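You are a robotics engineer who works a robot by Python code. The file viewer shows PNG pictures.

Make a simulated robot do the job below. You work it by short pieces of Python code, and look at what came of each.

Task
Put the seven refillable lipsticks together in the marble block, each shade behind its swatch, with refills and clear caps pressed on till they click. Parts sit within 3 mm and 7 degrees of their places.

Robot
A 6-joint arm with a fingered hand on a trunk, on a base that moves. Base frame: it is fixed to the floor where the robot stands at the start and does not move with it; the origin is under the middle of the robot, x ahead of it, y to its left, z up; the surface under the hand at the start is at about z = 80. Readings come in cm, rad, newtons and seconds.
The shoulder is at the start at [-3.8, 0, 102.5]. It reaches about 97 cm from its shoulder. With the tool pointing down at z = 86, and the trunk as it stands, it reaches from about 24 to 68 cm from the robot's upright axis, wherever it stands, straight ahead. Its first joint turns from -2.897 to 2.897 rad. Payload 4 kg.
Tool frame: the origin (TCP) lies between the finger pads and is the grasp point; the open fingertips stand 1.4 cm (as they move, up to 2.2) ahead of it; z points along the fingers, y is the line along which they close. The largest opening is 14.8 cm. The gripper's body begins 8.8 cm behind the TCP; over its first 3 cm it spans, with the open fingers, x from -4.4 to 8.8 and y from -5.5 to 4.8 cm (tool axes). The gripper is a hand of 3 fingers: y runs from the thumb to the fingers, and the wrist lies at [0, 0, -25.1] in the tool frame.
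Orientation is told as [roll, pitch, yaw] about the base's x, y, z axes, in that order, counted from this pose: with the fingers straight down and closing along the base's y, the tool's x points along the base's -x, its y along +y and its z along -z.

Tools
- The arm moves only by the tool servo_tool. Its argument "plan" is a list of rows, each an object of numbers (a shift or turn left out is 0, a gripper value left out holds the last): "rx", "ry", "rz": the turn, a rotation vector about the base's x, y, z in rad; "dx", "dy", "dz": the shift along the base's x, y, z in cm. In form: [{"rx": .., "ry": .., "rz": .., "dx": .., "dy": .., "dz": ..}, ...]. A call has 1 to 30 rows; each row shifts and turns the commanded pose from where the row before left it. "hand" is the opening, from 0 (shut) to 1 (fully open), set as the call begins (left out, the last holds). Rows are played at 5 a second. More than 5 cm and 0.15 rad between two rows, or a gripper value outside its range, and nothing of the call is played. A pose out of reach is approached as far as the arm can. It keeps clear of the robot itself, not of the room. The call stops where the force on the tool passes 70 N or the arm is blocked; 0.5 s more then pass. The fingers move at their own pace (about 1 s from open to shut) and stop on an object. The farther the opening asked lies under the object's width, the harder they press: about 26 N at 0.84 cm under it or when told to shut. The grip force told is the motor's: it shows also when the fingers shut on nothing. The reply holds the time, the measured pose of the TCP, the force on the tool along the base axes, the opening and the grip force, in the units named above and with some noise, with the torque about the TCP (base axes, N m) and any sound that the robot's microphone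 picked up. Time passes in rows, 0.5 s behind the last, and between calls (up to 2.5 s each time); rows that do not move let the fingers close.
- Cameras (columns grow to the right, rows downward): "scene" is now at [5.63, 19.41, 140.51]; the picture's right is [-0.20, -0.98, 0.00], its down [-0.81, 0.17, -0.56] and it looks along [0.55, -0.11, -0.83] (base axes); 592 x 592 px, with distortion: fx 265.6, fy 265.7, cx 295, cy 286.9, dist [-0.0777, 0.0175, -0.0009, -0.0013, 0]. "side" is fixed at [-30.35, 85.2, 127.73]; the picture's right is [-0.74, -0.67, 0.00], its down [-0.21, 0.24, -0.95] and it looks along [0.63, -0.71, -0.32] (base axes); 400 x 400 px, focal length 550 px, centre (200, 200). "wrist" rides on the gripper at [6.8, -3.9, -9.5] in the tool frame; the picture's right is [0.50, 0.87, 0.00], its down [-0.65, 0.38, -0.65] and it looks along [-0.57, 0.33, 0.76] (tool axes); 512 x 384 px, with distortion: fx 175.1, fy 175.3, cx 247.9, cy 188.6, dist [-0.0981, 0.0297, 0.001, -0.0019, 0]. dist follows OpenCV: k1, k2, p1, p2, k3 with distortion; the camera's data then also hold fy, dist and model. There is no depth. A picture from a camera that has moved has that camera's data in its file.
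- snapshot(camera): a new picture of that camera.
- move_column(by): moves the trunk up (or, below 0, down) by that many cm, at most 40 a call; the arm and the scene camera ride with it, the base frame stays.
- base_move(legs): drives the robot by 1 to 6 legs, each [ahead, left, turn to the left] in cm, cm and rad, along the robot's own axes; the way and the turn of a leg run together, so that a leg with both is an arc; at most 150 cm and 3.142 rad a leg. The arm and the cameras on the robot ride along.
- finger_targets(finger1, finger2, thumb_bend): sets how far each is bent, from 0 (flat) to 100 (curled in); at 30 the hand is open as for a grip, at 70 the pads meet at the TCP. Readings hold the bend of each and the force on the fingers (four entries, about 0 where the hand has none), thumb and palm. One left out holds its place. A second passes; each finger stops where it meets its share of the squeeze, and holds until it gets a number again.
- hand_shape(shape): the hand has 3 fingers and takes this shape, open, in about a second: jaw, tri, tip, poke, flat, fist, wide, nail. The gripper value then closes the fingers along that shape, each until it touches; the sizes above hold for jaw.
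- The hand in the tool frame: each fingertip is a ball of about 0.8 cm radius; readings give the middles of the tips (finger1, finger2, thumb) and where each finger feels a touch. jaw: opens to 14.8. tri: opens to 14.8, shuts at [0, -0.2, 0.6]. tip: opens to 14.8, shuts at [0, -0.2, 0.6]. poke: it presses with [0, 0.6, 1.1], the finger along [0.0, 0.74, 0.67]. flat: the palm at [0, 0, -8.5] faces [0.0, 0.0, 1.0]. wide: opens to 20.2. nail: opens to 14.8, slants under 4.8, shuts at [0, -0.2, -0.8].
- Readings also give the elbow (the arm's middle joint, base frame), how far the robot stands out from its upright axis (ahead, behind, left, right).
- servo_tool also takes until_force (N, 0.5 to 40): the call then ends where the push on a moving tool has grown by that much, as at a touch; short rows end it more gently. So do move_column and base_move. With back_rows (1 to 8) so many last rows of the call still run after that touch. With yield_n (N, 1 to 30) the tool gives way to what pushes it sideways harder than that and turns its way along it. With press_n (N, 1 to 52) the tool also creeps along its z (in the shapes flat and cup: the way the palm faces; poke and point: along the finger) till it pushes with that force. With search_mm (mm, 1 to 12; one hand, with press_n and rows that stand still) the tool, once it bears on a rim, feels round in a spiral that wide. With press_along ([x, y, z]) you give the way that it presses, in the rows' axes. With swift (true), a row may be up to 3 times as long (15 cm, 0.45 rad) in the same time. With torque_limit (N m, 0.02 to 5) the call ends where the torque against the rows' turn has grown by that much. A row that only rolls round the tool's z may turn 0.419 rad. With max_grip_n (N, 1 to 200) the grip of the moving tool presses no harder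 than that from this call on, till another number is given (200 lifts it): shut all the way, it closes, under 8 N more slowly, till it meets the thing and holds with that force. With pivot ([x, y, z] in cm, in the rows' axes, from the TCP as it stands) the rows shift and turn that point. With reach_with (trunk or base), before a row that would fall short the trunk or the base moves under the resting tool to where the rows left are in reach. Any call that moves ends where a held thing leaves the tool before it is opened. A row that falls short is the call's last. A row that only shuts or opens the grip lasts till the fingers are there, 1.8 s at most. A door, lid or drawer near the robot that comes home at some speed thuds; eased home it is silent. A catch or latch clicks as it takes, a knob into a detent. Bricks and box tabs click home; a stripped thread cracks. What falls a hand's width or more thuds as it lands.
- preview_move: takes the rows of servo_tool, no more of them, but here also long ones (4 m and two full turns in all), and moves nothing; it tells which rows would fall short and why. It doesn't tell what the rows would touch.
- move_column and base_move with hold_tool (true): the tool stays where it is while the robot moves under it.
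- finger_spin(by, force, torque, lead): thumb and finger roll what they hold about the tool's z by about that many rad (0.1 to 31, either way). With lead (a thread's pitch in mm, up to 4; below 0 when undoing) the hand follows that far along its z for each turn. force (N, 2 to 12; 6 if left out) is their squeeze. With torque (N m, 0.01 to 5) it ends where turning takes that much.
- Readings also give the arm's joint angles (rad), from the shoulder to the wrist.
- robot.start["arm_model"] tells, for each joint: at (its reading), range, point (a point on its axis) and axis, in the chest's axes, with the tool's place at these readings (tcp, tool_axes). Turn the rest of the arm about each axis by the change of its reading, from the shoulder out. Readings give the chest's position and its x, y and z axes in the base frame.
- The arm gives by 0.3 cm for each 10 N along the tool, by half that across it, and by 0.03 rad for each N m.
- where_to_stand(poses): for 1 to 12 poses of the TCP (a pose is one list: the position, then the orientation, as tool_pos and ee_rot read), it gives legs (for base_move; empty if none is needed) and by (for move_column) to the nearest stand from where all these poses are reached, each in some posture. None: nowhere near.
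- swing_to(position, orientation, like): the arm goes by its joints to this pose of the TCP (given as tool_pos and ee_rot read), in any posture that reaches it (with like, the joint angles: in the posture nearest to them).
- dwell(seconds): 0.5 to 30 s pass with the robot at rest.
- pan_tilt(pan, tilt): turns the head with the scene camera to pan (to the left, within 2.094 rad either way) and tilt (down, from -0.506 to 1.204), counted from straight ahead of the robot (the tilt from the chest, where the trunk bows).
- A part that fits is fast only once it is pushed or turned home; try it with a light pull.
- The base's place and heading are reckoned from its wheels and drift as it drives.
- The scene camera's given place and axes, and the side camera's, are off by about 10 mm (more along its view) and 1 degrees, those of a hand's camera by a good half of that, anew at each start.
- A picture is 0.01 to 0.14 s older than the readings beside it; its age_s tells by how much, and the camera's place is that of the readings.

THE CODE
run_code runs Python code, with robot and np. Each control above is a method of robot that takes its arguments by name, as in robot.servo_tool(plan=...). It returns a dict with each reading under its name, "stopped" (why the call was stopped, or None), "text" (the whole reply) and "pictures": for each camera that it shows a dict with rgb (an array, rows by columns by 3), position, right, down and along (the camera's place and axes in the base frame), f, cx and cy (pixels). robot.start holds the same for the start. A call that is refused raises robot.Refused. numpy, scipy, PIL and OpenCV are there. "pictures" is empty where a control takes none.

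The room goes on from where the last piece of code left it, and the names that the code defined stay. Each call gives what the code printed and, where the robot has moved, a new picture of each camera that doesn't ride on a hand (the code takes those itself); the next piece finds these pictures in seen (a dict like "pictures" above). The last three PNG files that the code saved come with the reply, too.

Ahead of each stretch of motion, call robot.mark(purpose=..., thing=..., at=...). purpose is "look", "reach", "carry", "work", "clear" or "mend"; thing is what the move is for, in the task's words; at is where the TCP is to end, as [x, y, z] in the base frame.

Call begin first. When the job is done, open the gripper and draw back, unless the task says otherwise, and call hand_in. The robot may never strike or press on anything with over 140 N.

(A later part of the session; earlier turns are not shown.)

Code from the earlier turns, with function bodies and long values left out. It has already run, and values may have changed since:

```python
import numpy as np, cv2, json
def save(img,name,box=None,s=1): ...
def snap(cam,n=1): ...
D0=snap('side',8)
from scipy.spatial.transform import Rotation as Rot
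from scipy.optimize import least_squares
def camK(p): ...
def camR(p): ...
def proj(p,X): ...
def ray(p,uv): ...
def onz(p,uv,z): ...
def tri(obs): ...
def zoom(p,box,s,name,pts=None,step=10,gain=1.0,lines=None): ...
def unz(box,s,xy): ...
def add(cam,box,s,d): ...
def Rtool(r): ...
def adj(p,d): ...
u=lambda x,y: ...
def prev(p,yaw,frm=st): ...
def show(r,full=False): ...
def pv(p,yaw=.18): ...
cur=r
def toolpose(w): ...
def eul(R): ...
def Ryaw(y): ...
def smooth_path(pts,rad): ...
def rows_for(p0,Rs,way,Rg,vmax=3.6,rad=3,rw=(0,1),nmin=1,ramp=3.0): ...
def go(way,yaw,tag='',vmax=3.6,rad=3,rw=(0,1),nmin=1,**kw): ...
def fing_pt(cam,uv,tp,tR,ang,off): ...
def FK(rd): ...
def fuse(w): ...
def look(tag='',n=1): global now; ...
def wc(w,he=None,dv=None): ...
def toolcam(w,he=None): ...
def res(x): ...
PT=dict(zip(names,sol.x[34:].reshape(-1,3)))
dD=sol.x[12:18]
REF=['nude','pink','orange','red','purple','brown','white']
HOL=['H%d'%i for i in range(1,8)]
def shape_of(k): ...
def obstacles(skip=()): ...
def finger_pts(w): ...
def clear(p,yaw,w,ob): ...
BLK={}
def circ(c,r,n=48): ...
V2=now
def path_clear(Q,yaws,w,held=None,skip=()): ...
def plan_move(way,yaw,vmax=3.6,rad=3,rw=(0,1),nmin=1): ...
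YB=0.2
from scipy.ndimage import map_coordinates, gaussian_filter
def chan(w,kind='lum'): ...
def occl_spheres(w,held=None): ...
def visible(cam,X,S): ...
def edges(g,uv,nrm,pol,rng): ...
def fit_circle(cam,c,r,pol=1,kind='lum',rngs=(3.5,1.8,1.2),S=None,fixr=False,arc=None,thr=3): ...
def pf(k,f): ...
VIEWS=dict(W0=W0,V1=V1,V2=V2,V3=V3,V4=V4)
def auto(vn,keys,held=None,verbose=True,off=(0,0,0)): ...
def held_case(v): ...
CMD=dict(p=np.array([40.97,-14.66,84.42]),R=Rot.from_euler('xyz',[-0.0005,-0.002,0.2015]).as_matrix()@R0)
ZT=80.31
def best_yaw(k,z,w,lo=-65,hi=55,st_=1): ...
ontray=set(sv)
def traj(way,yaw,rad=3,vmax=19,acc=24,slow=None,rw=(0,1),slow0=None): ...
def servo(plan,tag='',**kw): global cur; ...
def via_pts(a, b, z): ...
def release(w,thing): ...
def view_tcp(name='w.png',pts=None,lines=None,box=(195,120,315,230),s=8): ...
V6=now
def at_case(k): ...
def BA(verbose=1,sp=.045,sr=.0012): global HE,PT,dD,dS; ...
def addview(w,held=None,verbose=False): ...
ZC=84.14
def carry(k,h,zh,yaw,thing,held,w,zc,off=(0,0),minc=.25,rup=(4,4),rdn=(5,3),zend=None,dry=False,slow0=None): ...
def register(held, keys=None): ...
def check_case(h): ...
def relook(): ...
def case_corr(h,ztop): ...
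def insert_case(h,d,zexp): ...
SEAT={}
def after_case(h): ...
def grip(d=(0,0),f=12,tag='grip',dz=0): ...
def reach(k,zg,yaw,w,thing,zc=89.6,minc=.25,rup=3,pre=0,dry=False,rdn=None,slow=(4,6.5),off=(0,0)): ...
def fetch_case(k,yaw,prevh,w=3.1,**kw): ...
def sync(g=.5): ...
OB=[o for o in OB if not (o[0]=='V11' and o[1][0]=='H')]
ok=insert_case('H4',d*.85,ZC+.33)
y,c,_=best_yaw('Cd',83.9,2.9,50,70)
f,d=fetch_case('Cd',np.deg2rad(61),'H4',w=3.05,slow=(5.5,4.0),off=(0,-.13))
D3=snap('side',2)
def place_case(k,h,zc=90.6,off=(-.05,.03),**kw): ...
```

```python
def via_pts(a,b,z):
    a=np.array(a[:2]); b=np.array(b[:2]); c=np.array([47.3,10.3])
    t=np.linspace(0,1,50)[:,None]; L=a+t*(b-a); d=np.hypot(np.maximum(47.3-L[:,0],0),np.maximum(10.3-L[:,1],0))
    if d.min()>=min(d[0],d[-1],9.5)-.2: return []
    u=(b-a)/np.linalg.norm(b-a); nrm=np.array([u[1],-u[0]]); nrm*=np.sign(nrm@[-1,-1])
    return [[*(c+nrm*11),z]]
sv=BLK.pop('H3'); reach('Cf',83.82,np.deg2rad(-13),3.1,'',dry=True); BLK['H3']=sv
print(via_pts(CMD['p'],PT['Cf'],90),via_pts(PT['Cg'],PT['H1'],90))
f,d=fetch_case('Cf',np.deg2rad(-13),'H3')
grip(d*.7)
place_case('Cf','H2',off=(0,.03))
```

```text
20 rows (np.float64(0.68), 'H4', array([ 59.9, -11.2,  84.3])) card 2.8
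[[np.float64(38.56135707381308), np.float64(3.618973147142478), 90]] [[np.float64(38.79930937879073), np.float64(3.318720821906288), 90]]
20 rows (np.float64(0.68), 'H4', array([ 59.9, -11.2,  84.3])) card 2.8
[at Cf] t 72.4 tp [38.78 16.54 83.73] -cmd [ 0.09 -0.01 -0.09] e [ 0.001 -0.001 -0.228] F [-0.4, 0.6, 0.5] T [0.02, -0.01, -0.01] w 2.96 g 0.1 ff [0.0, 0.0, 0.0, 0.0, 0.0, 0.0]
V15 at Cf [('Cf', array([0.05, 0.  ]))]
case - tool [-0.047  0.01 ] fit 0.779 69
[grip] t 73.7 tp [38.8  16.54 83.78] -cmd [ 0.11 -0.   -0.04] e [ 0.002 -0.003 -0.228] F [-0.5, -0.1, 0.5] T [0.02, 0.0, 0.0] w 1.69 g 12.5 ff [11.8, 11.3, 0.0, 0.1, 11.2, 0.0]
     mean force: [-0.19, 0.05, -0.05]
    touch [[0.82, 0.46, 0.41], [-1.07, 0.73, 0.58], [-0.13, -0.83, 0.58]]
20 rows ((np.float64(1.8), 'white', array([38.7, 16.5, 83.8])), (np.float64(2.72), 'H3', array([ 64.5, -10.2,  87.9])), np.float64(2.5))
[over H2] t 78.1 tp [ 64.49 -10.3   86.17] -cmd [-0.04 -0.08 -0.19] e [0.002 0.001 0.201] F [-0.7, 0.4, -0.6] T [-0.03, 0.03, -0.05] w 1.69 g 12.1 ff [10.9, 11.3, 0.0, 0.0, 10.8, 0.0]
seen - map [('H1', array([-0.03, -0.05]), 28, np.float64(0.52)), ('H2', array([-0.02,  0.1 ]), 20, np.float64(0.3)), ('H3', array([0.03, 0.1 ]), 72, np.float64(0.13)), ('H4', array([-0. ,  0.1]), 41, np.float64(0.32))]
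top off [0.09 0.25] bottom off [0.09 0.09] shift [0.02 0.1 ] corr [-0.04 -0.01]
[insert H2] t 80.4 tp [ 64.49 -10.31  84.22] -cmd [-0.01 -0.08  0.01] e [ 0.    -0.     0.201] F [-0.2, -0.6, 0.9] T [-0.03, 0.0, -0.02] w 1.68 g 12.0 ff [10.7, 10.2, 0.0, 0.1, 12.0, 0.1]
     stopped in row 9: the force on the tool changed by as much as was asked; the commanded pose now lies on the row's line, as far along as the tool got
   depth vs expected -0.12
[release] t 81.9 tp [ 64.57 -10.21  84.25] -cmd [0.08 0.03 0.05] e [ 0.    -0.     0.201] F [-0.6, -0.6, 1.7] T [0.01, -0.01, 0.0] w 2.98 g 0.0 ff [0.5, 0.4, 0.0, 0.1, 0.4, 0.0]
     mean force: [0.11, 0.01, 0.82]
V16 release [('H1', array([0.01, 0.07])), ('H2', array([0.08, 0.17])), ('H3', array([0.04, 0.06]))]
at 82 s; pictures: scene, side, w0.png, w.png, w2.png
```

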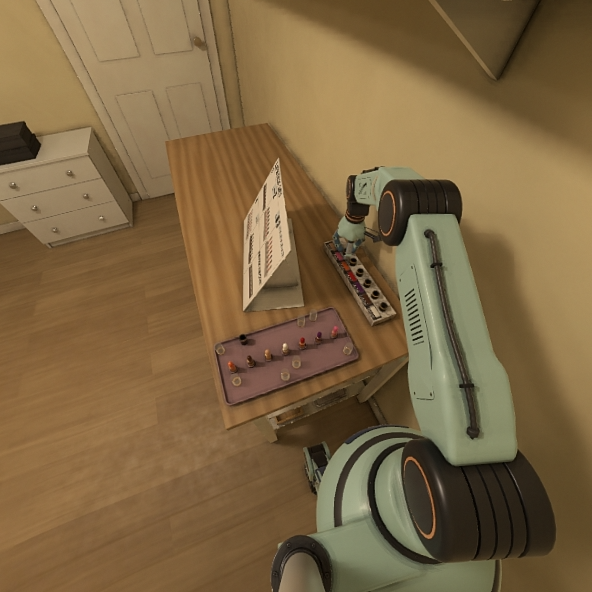

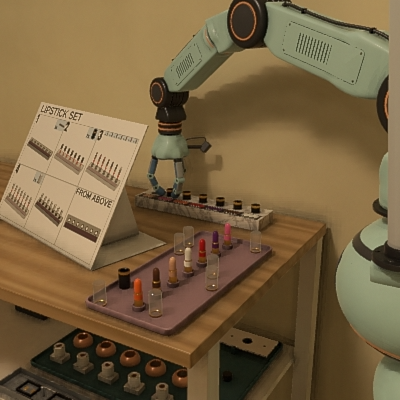

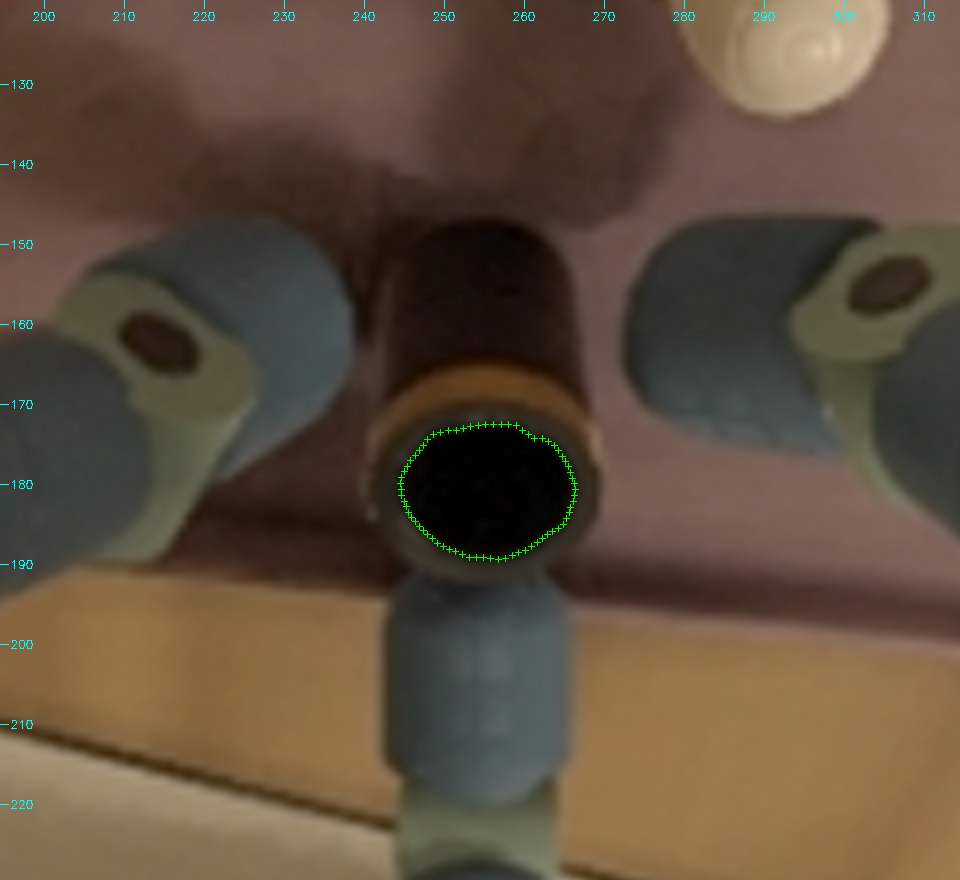

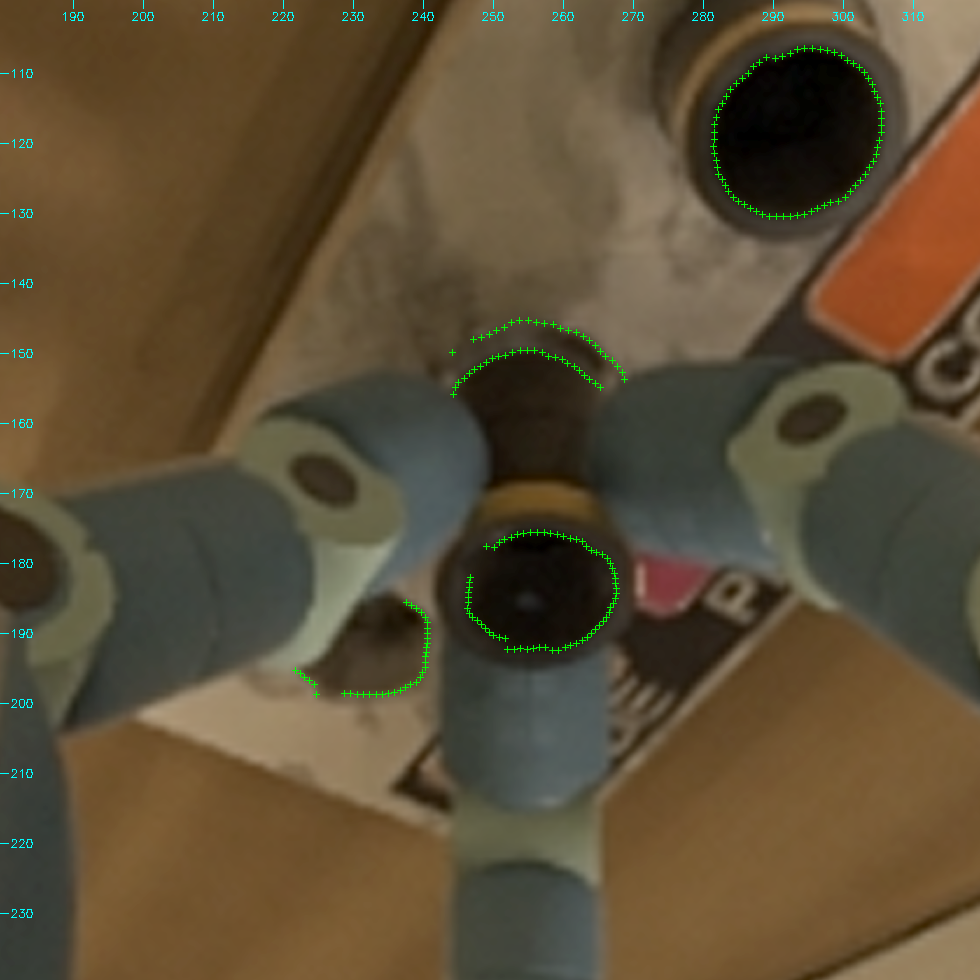

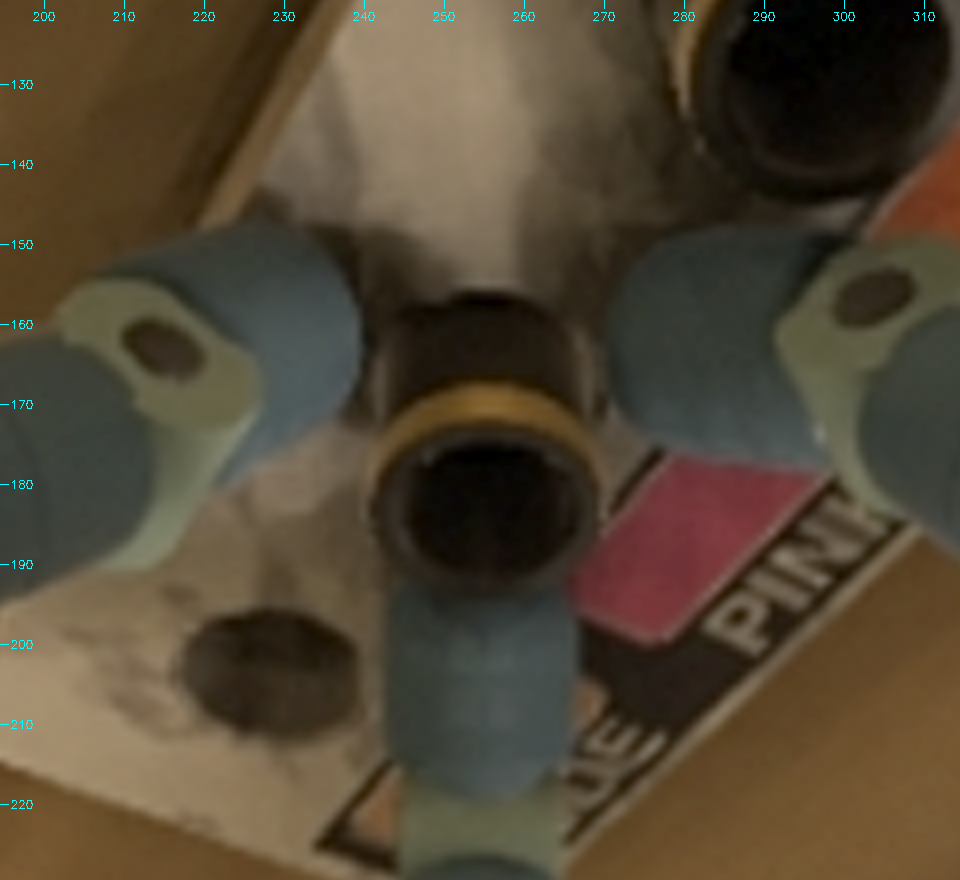

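```python
def fetch_case(k,yaw,prevh,w=3.1,zg=83.95,**kw):
    sv=BLK.pop(prevh)
    try: reach(k,zg,yaw,w,'lipstick case',**kw)
    finally: BLK[prevh]=sv
    addview(now); f,d=at_case(k); view_tcp('w0.png',pts=f['e']); 
    assert np.hypot(*d)<.3 and f['n']>50
    return f,d
f,d=fetch_case('Cg',np.deg2rad(5),'H2')
VCg=now
grip(d*.7)
zt=float(np.clip((now['tp'][2]+CMD['p'][2])/2-83.6,.05,.45))
print(robot.preview_move(plan=[dict(dz=7),dict(dx=0,dy=-25),dict(dx=PT['H1'][0]-CMD['p'][0],dy=PT['H1'][1]-CMD['p'][1]+25,rz=YB-np.deg2rad(5)),dict(dz=-6.8)])['text'])
carry('Cg','H1',86.2+zt,YB,'lipstick case',(1.05,3.2+zt),1.7,90.6,off=(0,.06),zend=ZC+zt)
d=case_corr('H1',zt); print(cur['joint angles'])
```

```text
23 rows (np.float64(0.65), 'H3', array([ 64.5, -10.2,  84.2])) card 2.8
[at Cg] t 86.9 tp [38.55 27.96 83.95] -cmd [-0.06  0.01 -0.  ] e [-0.002 -0.003  0.089] F [-0.3, 0.0, -0.1] T [0.0, 0.0, -0.01] w 3.13 g 0.0 ff [0.1, 0.1, 0.1, 0.0, 0.0, 0.0]
V17 at Cg [('Cg', array([0.01, 0.03]))]
case - tool [0.068 0.023] fit 0.777 70
[grip] t 88.1 tp [38.51 27.93 83.89] -cmd [-0.09 -0.02 -0.06] e [-0.002 -0.003  0.089] F [-0.3, 0.5, -0.3] T [-0.03, 0.03, 0.01] w 1.83 g 12.0 ff [10.7, 11.1, 0.0, 0.0, 10.6, 0.1]
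     mean force: [0.14, 0.14, -0.03]
    touch [[0.83, 0.53, 0.43], [-1.0, 0.56, 0.45], [0.01, -1.08, 0.43]]
every row is in reach
fingertips at the last pose, as now bent (base frame): [[67.8, -9.1, 83.7], [70.5, -8.4, 83.7], [69.6, -11.1, 83.7]]
24 rows ((np.float64(2.05), 'H2', array([69.2, -9.3, 86.5])), (np.float64(2.69), 'K5', array([40.3,  5.4, 90.6])), np.float64(2.8))
[over H1] t 93.3 tp [69.28 -9.39 86.48] -cmd [ 0.03 -0.09 -0.04] e [-0.004 -0.002  0.197] F [0.7, 0.6, 0.2] T [-0.02, -0.01, 0.01] w 1.79 g 12.0 ff [10.1, 10.8, 0.0, 0.0, 10.8, 0.1]
seen - map [('H1', array([-0.05,  0.11]), 18, np.float64(0.43)), ('H2', array([0.02, 0.11]), 69, np.float64(0.15)), ('H3', array([-0.03,  0.07]), 61, np.float64(0.31))]
top off [0.04 0.07] bottom off [ 0.09 -0.06] shift [-0.    0.09] corr [-0.11  0.12]
[0.154, 1.223, 0.0, 0.6, 0.014, 1.21, -1.906]
at 93 s; pictures: scene, side, w0.png, w.png
```

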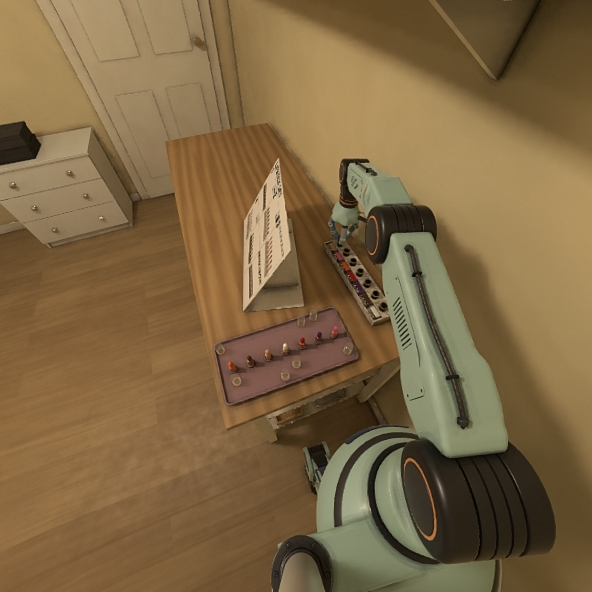

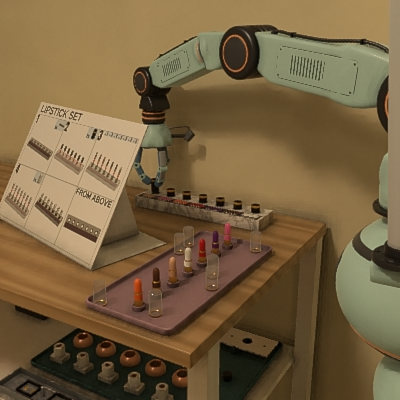

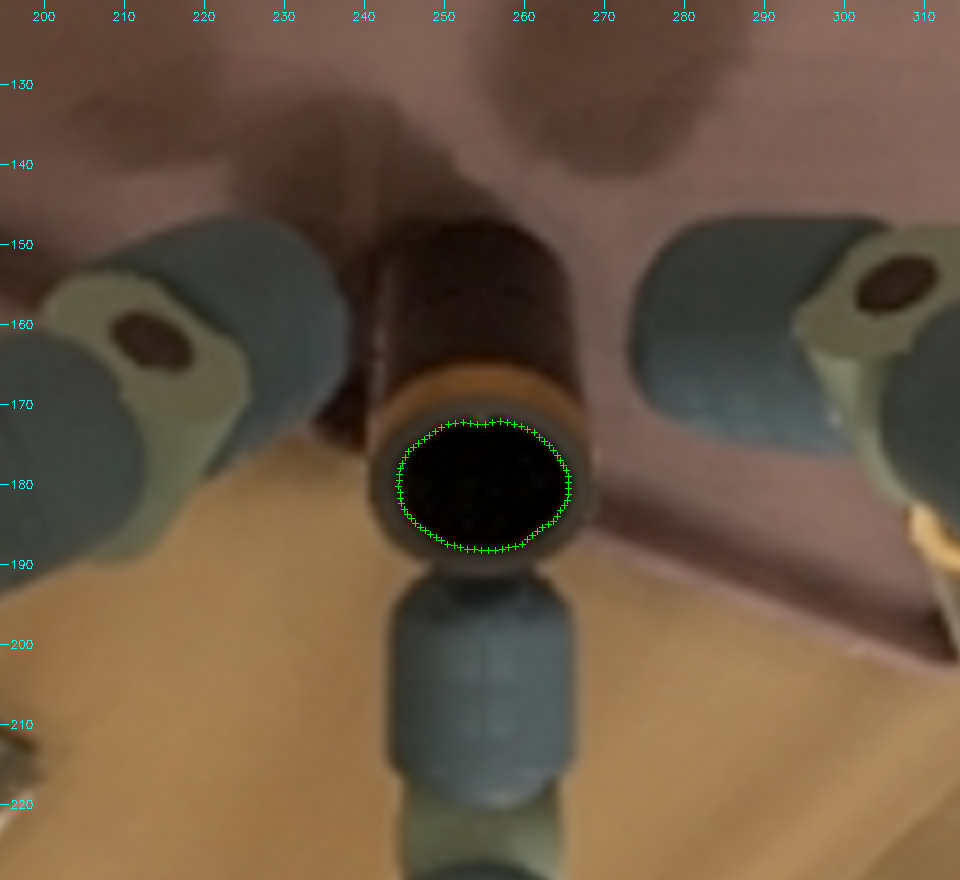

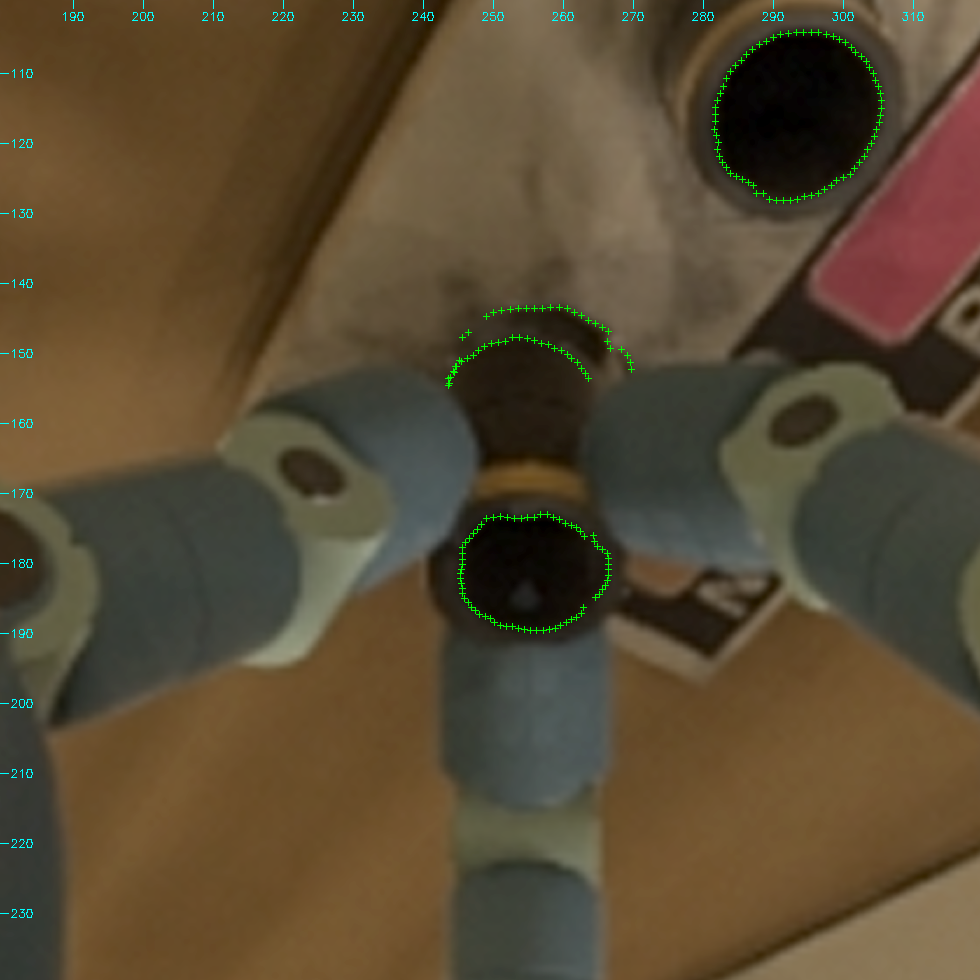

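```python
ok=insert_case('H1',d*.85,ZC+zt); assert ok
after_case('H1'); sync(.6)
BA(verbose=0)
for k in HOL+REF: print(k,PT[k].round(2))
def prof(cam,c,levels):
    return [proj(cam,circ([c[0],c[1],ZT+z],r_)) for z,r_ in levels]
lv=[(.75,1.05),(1.9,.73),(2.9,.75),(4.95,.6)]
w=wc(V2); zoom(w,(60,90,160,175),11,'w.png',gain=1.3,lines=prof(w,PT['white'],lv))
v=VIEWS['V7']; w=wc(v); zoom(w,(210,195,300,265),13,'w2.png',gain=1.3,lines=prof(w,PT['purple'],lv))
D1=adj(D0,dD); D5=adj(snap('side',6),dD); zoom(D5,(125,215,240,320),10,'d.png',gain=1.3,lines=prof(D5,PT['orange'],lv)+prof(D5,PT['red'],lv))
```

```text
[insert H1] t 95.6 tp [69.11 -9.31 84.57] -cmd [-0.05 -0.11  0.02] e [-0.005 -0.003  0.197] F [0.1, 0.3, 1.1] T [0.01, 0.02, -0.02] w 1.77 g 11.7 ff [10.2, 10.9, 0.0, 0.0, 11.6, 0.0]
     stopped in row 9: the force on the tool changed by as much as was asked; the commanded pose now lies on the row's line, as far along as the tool got
   depth vs expected 0.11
[release] t 96.6 tp [69.19 -9.32 84.52] -cmd [ 0.03 -0.13 -0.03] e [-0.005 -0.003  0.196] F [0.5, 0.6, -0.4] T [-0.03, -0.01, -0.01] w 3.16 g 0.2 ff [0.0, 0.0, 0.0, 0.0, 0.1, 0.0]
     mean force: [-0.12, 0.11, 0.82]
V18 release [('H1', array([0.1 , 0.16])), ('H3', array([0.01, 0.02]))]
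rms 0.7 HE [-0.0336 -0.3816 -0.2777  0.0137 -0.0092  0.0033] [0.0336 0.0288 0.0314 0.0011 0.0014 0.0009]
H1 [69.23 -9.33 82.37]
H2 [ 64.51 -10.24  82.37]
H3 [ 59.79 -11.15  82.37]
H4 [ 55.06 -12.03  82.38]
H5 [ 50.34 -12.94  82.37]
H6 [ 45.61 -13.84  82.37]
H7 [ 40.9  -14.74  82.38]
nude [32.7  21.68 85.16]
pink [35.98  1.97 85.16]
orange [30.99 31.5  85.16]
red [34.16 11.85 85.16]
purple [35.02  6.91 85.16]
brown [31.73 26.57 85.16]
white [33.47 16.69 85.16]
at 97 s; pictures: scene, side, w.png, w2.png, d.png
```

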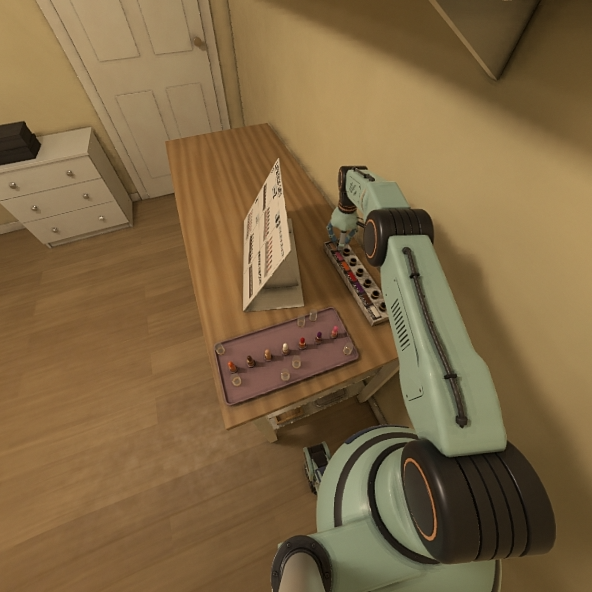

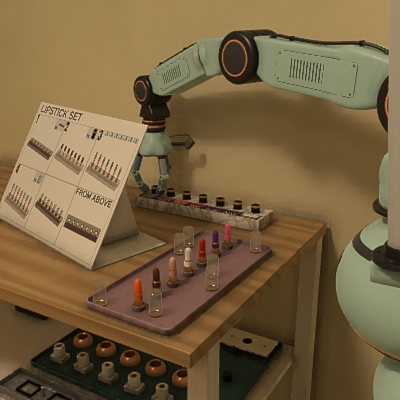

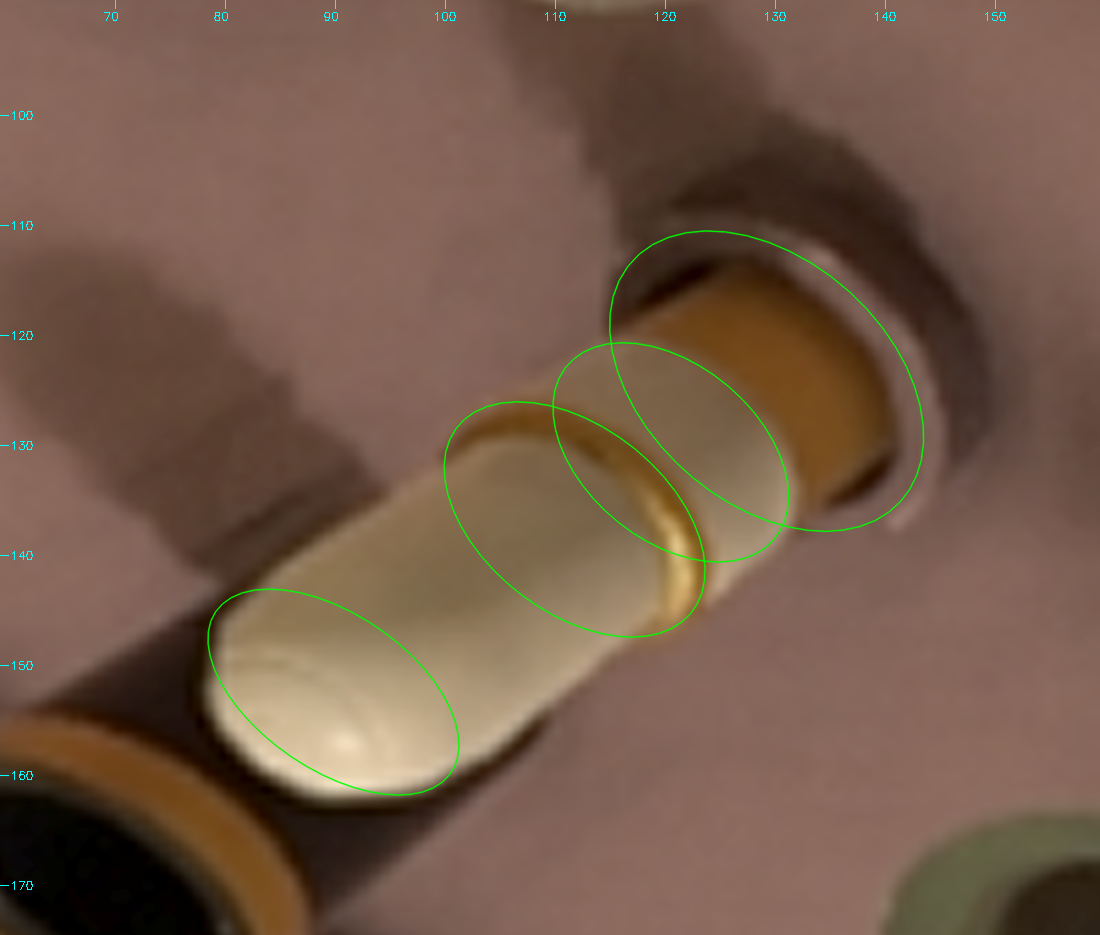

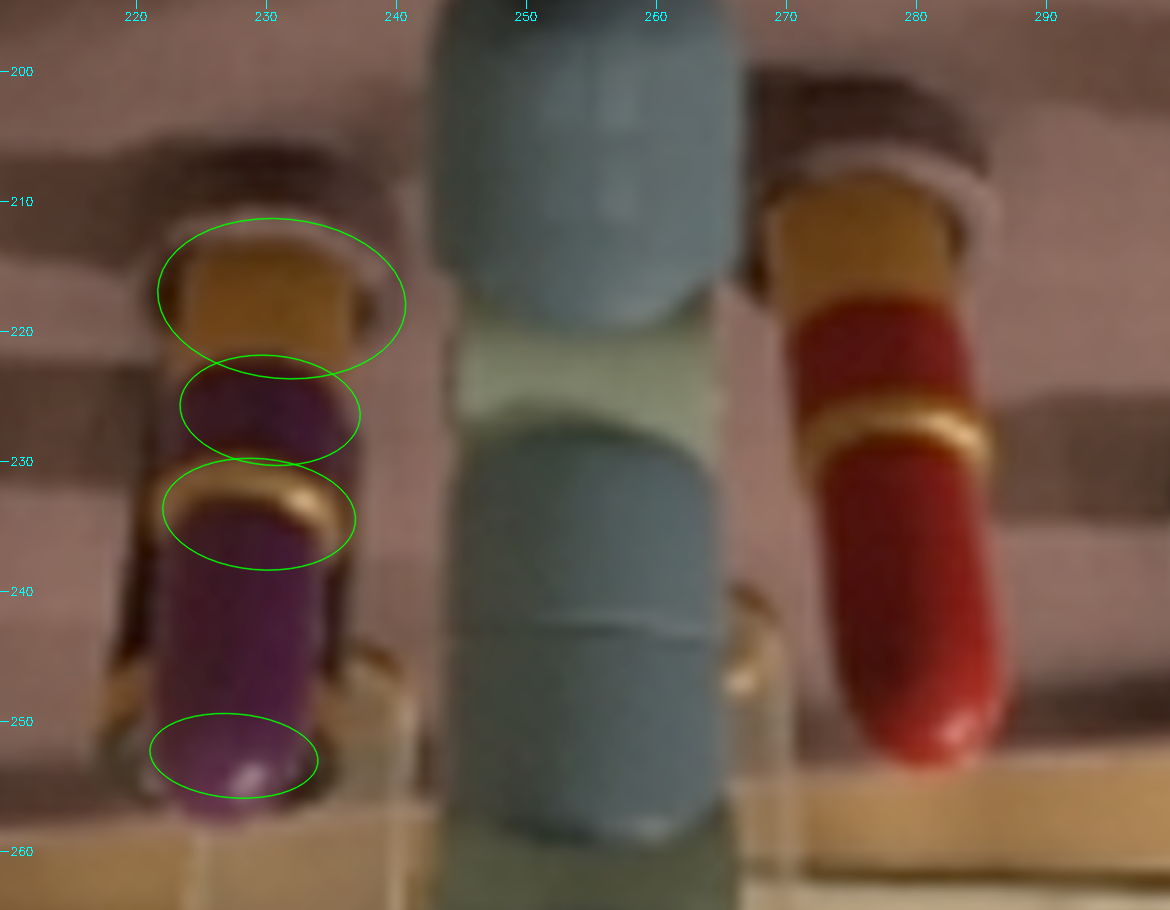

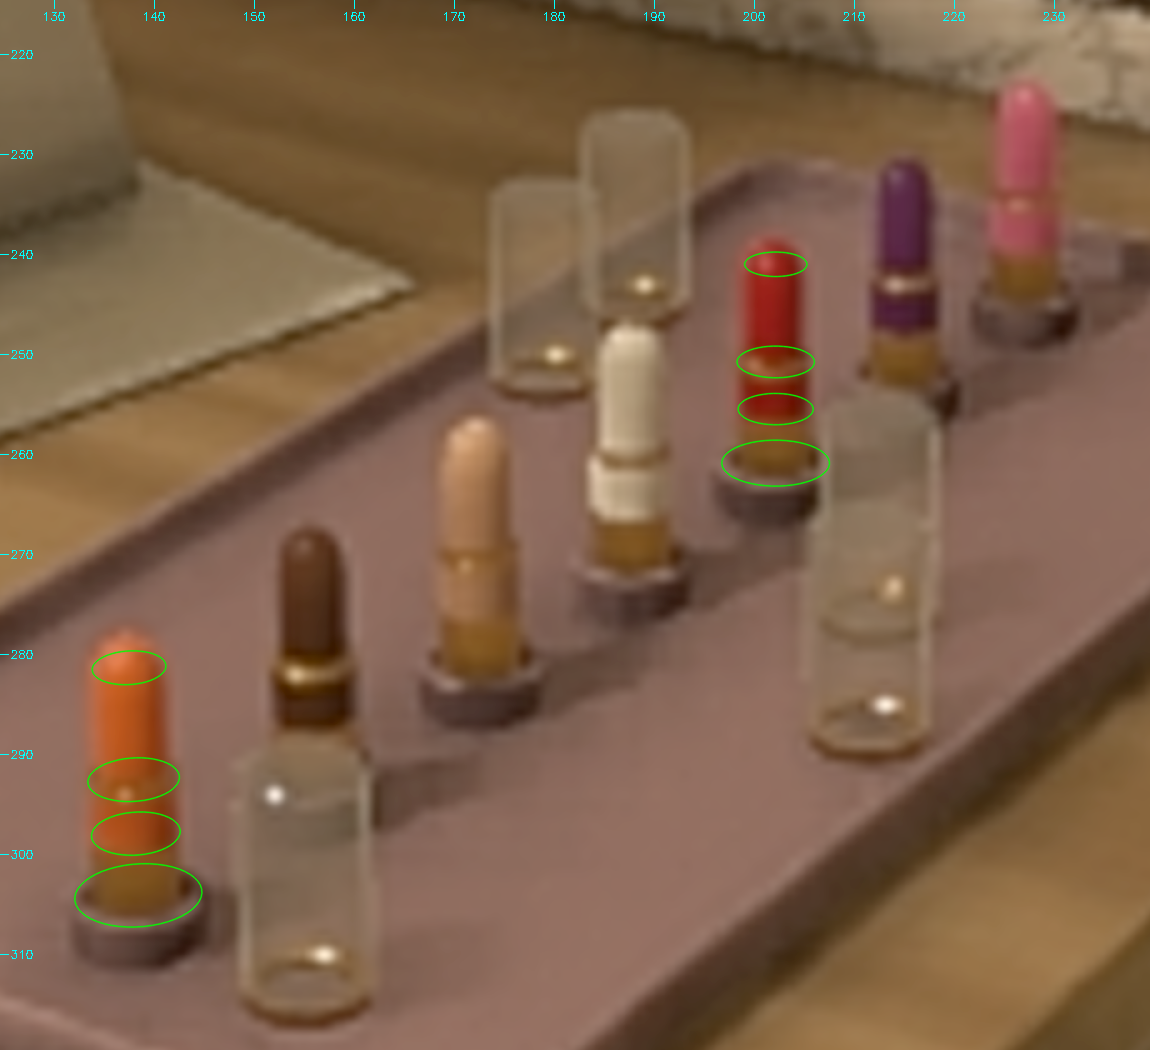

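```python
def cedges(img,uv,nrm,rng):
    t=np.arange(-rng,rng+.01,.2); P=uv[:,None,:]+t[None,:,None]*nrm[:,None,:]
    d=np.sqrt(sum(np.gradient(map_coordinates(img[...,c],[P[...,1],P[...,0]],order=3,mode='nearest'),.2,axis=1)**2 for c in range(3)))
    i=np.argmax(d[:,1:-1],1)+1; n=np.arange(len(uv)); a,b,c=d[n,i-1],d[n,i],d[n,i+1]
    ok=(b>=a)&(b>=c); o=np.where(ok,.5*(a-c)/np.minimum(a-2*b+c,-1e-9),0)
    return uv+(t[i]+.2*o)[:,None]*nrm, b*ok
def cimg(w): return gaussian_filter(w['rgb'].astype(float),(.5,.5,0))
def tip_sil(cam,c,r,up,L=1.2):
    v=c-cam['position']; v/=np.linalg.norm(v); e1=up-v*(up@v); e1/=np.linalg.norm(e1); e2=np.cross(v,e1)
    th=np.deg2rad(np.arange(-90,91,7.5)); N=np.outer(np.cos(th),e1)+np.outer(np.sin(th),e2); X=c+r*N
    s=np.arange(.15,L,.15)
    for sg in (1,-1): X=np.r_[X,c+sg*r*e2-np.outer(s,up)]; N=np.r_[N,np.tile(sg*e2,(len(s),1))]
    return X,N
def fit_tip(cam,c,r=.61,up=np.array([0,0,1.]),S=None,rngs=(3.5,2,1.4)):
    img=cimg(cam); c=np.array(c,float)
    for rng in rngs:
        X,N=tip_sil(cam,c,r,up); uv=proj(cam,X); nr=proj(cam,X+.01*N)-uv; nr/=np.linalg.norm(nr,axis=1,keepdims=True)
        ok=(uv[:,0]>3)&(uv[:,1]>3)&(uv[:,0]<img.shape[1]-4)&(uv[:,1]<img.shape[0]-4)
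        if S is not None: ok&=visible(cam,X,S)
        if ok.sum()<20: return None
        e,sg=cedges(img,uv,nr,rng); m=ok&(sg>4)
        if m.sum()<15: return None
        f=lambda x:np.r_[np.sum((proj(cam,tip_sil(cam,np.array([x[0],x[1],c[2]]),x[2],up)[0])-e)*nr,1)[m],(x[2]-.61)*20]
        s=least_squares(f,[c[0],c[1],r],loss='cauchy',f_scale=.35 if rng<2 else .8); c[:2]=s.x[:2]; r=s.x[2]
    rs=s.fun[:-1]; return dict(c=c,r=r,rms=np.sqrt(np.median(rs**2))*1.48,n=int((np.abs(rs)<.6).sum()),uv=proj(cam,c)[0],e=e[m])
TO={k:[] for k in REF}
for vn,v in VIEWS.items():
    w=wc(v); S=occl_spheres(v)
    for k in REF:
        c=PT[k]+[0,0,.1]; 
        if (c-w['position'])@w['along']<5 or np.linalg.norm(c-w['position'])>22: continue
        f=fit_tip(w,c,S=S,rngs=(2.5,1.8,1.4))
        if f and f['n']>=30 and f['rms']<.4: TO[k].append((w,f['uv'])); print(vn,k,(f['c']-c)[:2].round(2),round(f['r'],2),round(f['rms'],2),f['n'])
for k in REF:
    if len(TO[k])>1: X,e=tri(TO[k]); print(k,X.round(2),(X-PT[k]).round(2),e)
```

```text
V1 red [-0.06  0.  ] 0.57 0.17 41
V1 brown [-0.11 -0.2 ] 0.57 0.13 41
V1 white [-0.16  0.01] 0.61 0.15 41
V2 brown [-0.17 -0.32] 0.57 0.25 36
V2 white [-0.22  0.02] 0.61 0.36 33
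V3 brown [-0.16 -0.27] 0.57 0.19 37
V3 white [-0.24  0.02] 0.61 0.32 35
V7 red [-0.23 -0.19] 0.56 0.25 36
V9 red [-0.05 -0.58] 0.57 0.21 37
V9 purple [-0.08 -0.37] 0.57 0.25 35
V11 pink [-0.16 -0.16] 0.61 0.26 40
V13 pink [ 0.03 -0.17] 0.59 0.23 30
V13 red [ 0.15 -0.36] 0.55 0.34 37
V13 white [ 0.04 -0.25] 0.6 0.26 34
V15 nude [-0.11 -0.22] 0.6 0.19 30
V15 red [-0.02 -0.03] 0.58 0.26 32
V15 purple [-0.04  0.11] 0.59 0.35 33
V15 white [-0.09 -0.1 ] 0.61 0.19 38
pink [35.93  1.88 85.03] [-0.05 -0.09 -0.13] [array([0.2, 0.1]), array([ 0.1, -0.3])]
red [34.25 11.75 85.06] [ 0.09 -0.1  -0.1 ] [array([-0.1, -0.3]), array([ 0.3, -0.2]), array([0.3, 0.5]), array([-0.3, -0.4]), array([-0.6,  0.6])]
purple [35.1   6.83 85.03] [ 0.07 -0.08 -0.13] [array([ 0.1, -0. ]), array([-0. ,  0.2])]
brown [31.74 26.46 85.09] [ 0.   -0.11 -0.07] [array([-0.,  0.]), array([0.1, 0.1]), array([-0.1, -0.1])]
white [33.43 16.68 85.12] [-0.05 -0.   -0.05] [array([ 0., -0.]), array([-0.3, -0.2]), array([-0.4, -0. ]), array([ 0.1, -0.3]), array([0.9, 0.5])]
at 97 s; pictures: none, as the robot has not moved
```

```python
ZTIP=85.06
for k in REF:
    if TO[k]:
        P_=np.array([onz(w,uv,ZTIP)[0] for w,uv in TO[k]]); wt=np.array([1/np.linalg.norm(p[:2]-w['position'][:2])**2 for p,(w,uv) in zip(P_,TO[k])]).clip(0,1/64)
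        PT[k]=np.average(P_,0,wt)
    else: PT[k]=np.array([PT[k][0],PT[k][1]-.07,ZTIP])
    print(k,PT[k].round(2))
HOLE_OF=dict(nude='H1',pink='H2',orange='H3',red='H4',purple='H5',brown='H6',white='H7')
CT={}
for h in HOL:
    v=SEAT[h]; f=fit_circle(wc(v),[*PT[h][:2],ZC],.77,1,'log',rngs=(3,1.5,1.2),fixr=True); CT[h]=f['c']; print(h,'case top',f['c'].round(2),(f['c']-PT[h])[:2].round(2),f['n'])
def finger_pts(w):
    rt=w/2+.8; J3=(rt+1.3+.12*(2.7-rt),-1.15); J2=(5.1-.35*(2.7-rt),-4.3); B=(3.6,-8.5); T=(rt,.58)
    P=[]
    for a,b,ra,rb in [(T,J3,.95,1.0),(J3,J2,.95,1.05),(J2,B,1.05,1.0)]:
        for t in np.linspace(0,1,7): P.append((a[0]+t*(b[0]-a[0]),a[1]+t*(b[1]-a[1])+.35,ra+t*(rb-ra)))
    return np.array(P)
_fp=finger_pts
def occl_spheres(w,held=None):
    ft=np.array(w['rd']['fingertips']); rt=np.hypot(ft[:,0],ft[:,1]).mean(); F=finger_pts(2*(rt-.8)); S=[]
    for a in np.deg2rad([30,150,270]):
        for f in F: S.append([f[0]*np.cos(a),f[0]*np.sin(a),f[1]-.2,f[2]+.12])
    if held is not None:
        for z in np.arange(held[1],held[2],.2): S.append([0,0,z,-held[0]])
    S=np.array(S); return np.c_[w['tp']+S[:,:3]@w['tR'].T,S[:,3]]
sv=set(ontray); print(np.arange(-40,61,5))
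for k in ['pink','purple','red','white','nude','brown','orange']:
    y,c,cc=best_yaw(k,84.02,2.8,-40,60,5); print(k,round(np.rad2deg(y)),round(c,2),cc.round(1)); ontray.discard(k)
ontray=sv
```

```text
nude [32.62 21.65 85.06]
pink [35.93  1.87 85.06]
orange [30.99 31.43 85.06]
red [34.24 11.76 85.06]
purple [35.08  6.84 85.06]
brown [31.76 26.49 85.06]
white [33.46 16.69 85.06]
H1 case top [69.31 -9.24 84.14] [0.07 0.1 ] 62
H2 case top [ 64.57 -10.13  84.14] [0.06 0.1 ] 66
H3 case top [ 59.86 -11.08  84.14] [0.07 0.07] 67
H4 case top [ 55.1  -11.9   84.14] [0.04 0.13] 50
H5 case top [ 50.33 -12.92  84.14] [-0.01  0.02] 58
H6 case top [ 45.58 -13.8   84.14] [-0.03  0.04] 60
Traceback (most recent call last):
  File "code44", line 12, in <module>
    v=SEAT[h]; f=fit_circle(wc(v),[*PT[h][:2],ZC],.77,1,'log',rngs=(3,1.5,1.2),fixr=True); CT[h]=f['c']; print(h,'case top',f['c'].round(2),(f['c']-PT[h])[:2].round(2),f['n'])
      ~~~~^^^
KeyError: 'H7'
at 97 s; pictures: none, as the robot has not moved
```

```python
SEAT['H7']=V6
h='H7'; f=fit_circle(wc(V6),[*PT[h][:2],ZC],.77,1,'log',rngs=(3,1.5,1.2),fixr=True); CT[h]=f['c']; print(h,f['c'].round(2),(f['c']-PT[h])[:2].round(2))
def finger_pts(w):
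    rt=w/2+.8; J3=(rt+1.3+.12*(2.7-rt),-1.15); J2=(5.1-.35*(2.7-rt),-4.3); B=(3.6,-8.5); T=(rt,.58)
    P=[]
    for a,b,ra,rb in [(T,J3,.95,1.0),(J3,J2,.95,1.05),(J2,B,1.05,1.0)]:
        for t in np.linspace(0,1,7): P.append((a[0]+t*(b[0]-a[0]),a[1]+t*(b[1]-a[1])+.35,ra+t*(rb-ra)))
    return np.array(P)
def occl_spheres(w,held=None):
    ft=np.array(w['rd']['fingertips']); rt=np.hypot(ft[:,0],ft[:,1]).mean(); F=finger_pts(2*(rt-.8)); S=[]
    for a in np.deg2rad([30,150,270]):
        for f in F: S.append([f[0]*np.cos(a),f[0]*np.sin(a),f[1]-.2,f[2]+.12])
    if held is not None:
        for z in np.arange(held[1],held[2],.2): S.append([0,0,z,-held[0]])
    S=np.array(S); return np.c_[w['tp']+S[:,:3]@w['tR'].T,S[:,3]]
sv=set(ontray); print(np.arange(-40,61,5))
for k in ['pink','purple','red','white','nude','brown','orange']:
    y,c,cc=best_yaw(k,84.02,2.8,-40,60,5); print(k,round(np.rad2deg(y)),round(c,2),cc.round(1)); ontray.discard(k)
ontray=sv
```

```text
H7 [ 40.97 -14.67  84.14] [0.07 0.07]
[-40 -35 -30 -25 -20 -15 -10  -5   0   5  10  15  20  25  30  35  40  45
  50  55  60]
pink 5 2.39 [-0.3 -0.   0.3  0.6  1.   1.3  1.6  2.   2.2  2.4  2.1  1.8  1.5  1.2
  1.   0.8  0.6  0.4  0.2 -0.1 -0.3]
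purple 20 2.16 [-0.3 -0.1  0.3  0.6  0.9  1.3  1.6  1.8  1.8  1.8  1.9  2.   2.2  1.9
  1.6  1.2  0.9  0.5  0.2 -0.1 -0.4]
red 35 1.06 [-0.3 -0.   0.3  0.6  0.5  0.2  0.1 -0.1 -0.1 -0.1 -0.   0.1  0.3  0.5
  0.8  1.1  0.8  0.5  0.2 -0.1 -0.4]
white -5 1.74 [-0.3 -0.   0.3  0.6  0.9  1.2  1.5  1.7  1.7  1.5  1.4  1.2  1.   0.7
  0.4  0.1 -0.2 -0.4 -0.6 -0.7 -0.7]
nude 10 2.55 [-0.4 -0.1  0.2  0.5  0.9  1.2  1.5  1.9  2.1  2.3  2.5  2.3  2.1  1.9
  1.5  1.2  0.9  0.5  0.2 -0.1 -0.4]
brown 25 1.85 [-0.3 -0.   0.3  0.5  0.5  0.4  0.5  0.6  0.8  1.   1.2  1.5  1.7  1.9
  1.5  1.2  0.8  0.5  0.2 -0.1 -0.4]
orange -20 0.96 [ 0.2  0.4  0.6  0.8  1.   0.8  0.6  0.4  0.1 -0.1 -0.4 -0.7 -0.9 -1.
 -1.  -1.  -1.  -1.  -1.  -1.  -0.9]
at 97 s; pictures: none, as the robot has not moved
```

```python
ZC=84.22
for h in HOL: BLK[h]=[(1.03,ZC)]
def fetch_ref(k,yaw,prevh,w=2.8,zg=84.02,zc=89.6,**kw):
    sv=BLK.pop(prevh)
    try: reach(k,zg,yaw,w,k+' refill',zc=zc,**kw)
    finally: BLK[prevh]=sv
    f=fit_tip(wc(now),PT[k],.6,rngs=(3.5,2,1.4)); d=f['c'][:2]-now['tp'][:2]
    print('tip - tool',d.round(3),'r',round(f['r'],3),'n',f['n'],'rms',round(f['rms'],2))
    c=f['c']; view_tcp('w0.png',pts=f['e'],lines=prof(wc(now),c,[(1.9,.73),(2.9,.75)]),box=(205,125,305,235),s=9)
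    return f,d
f,d=fetch_ref('pink',YB,'H1')
D3=adj(snap('side',4),dD); zoom(D3,(195,195,265,265),14,'d.png',gain=1.3)
```

```text
19 rows (np.float64(0.68), 'H2', array([69.2, -9.3, 84.5])) card 6.5
[at pink] t 100.9 tp [35.8   1.83 84.06] -cmd [-0.13 -0.04  0.04] e [0.005 0.    0.198] F [0.6, -0.5, -0.1] T [0.02, 0.0, 0.03] w 2.77 g 0.0 ff [0.0, 0.0, 0.1, 0.0, 0.0, 0.1]
tip - tool [0.186 0.068] r 0.604 n 40 rms 0.31
at 101 s; pictures: scene, side, w0.png, d.png
```

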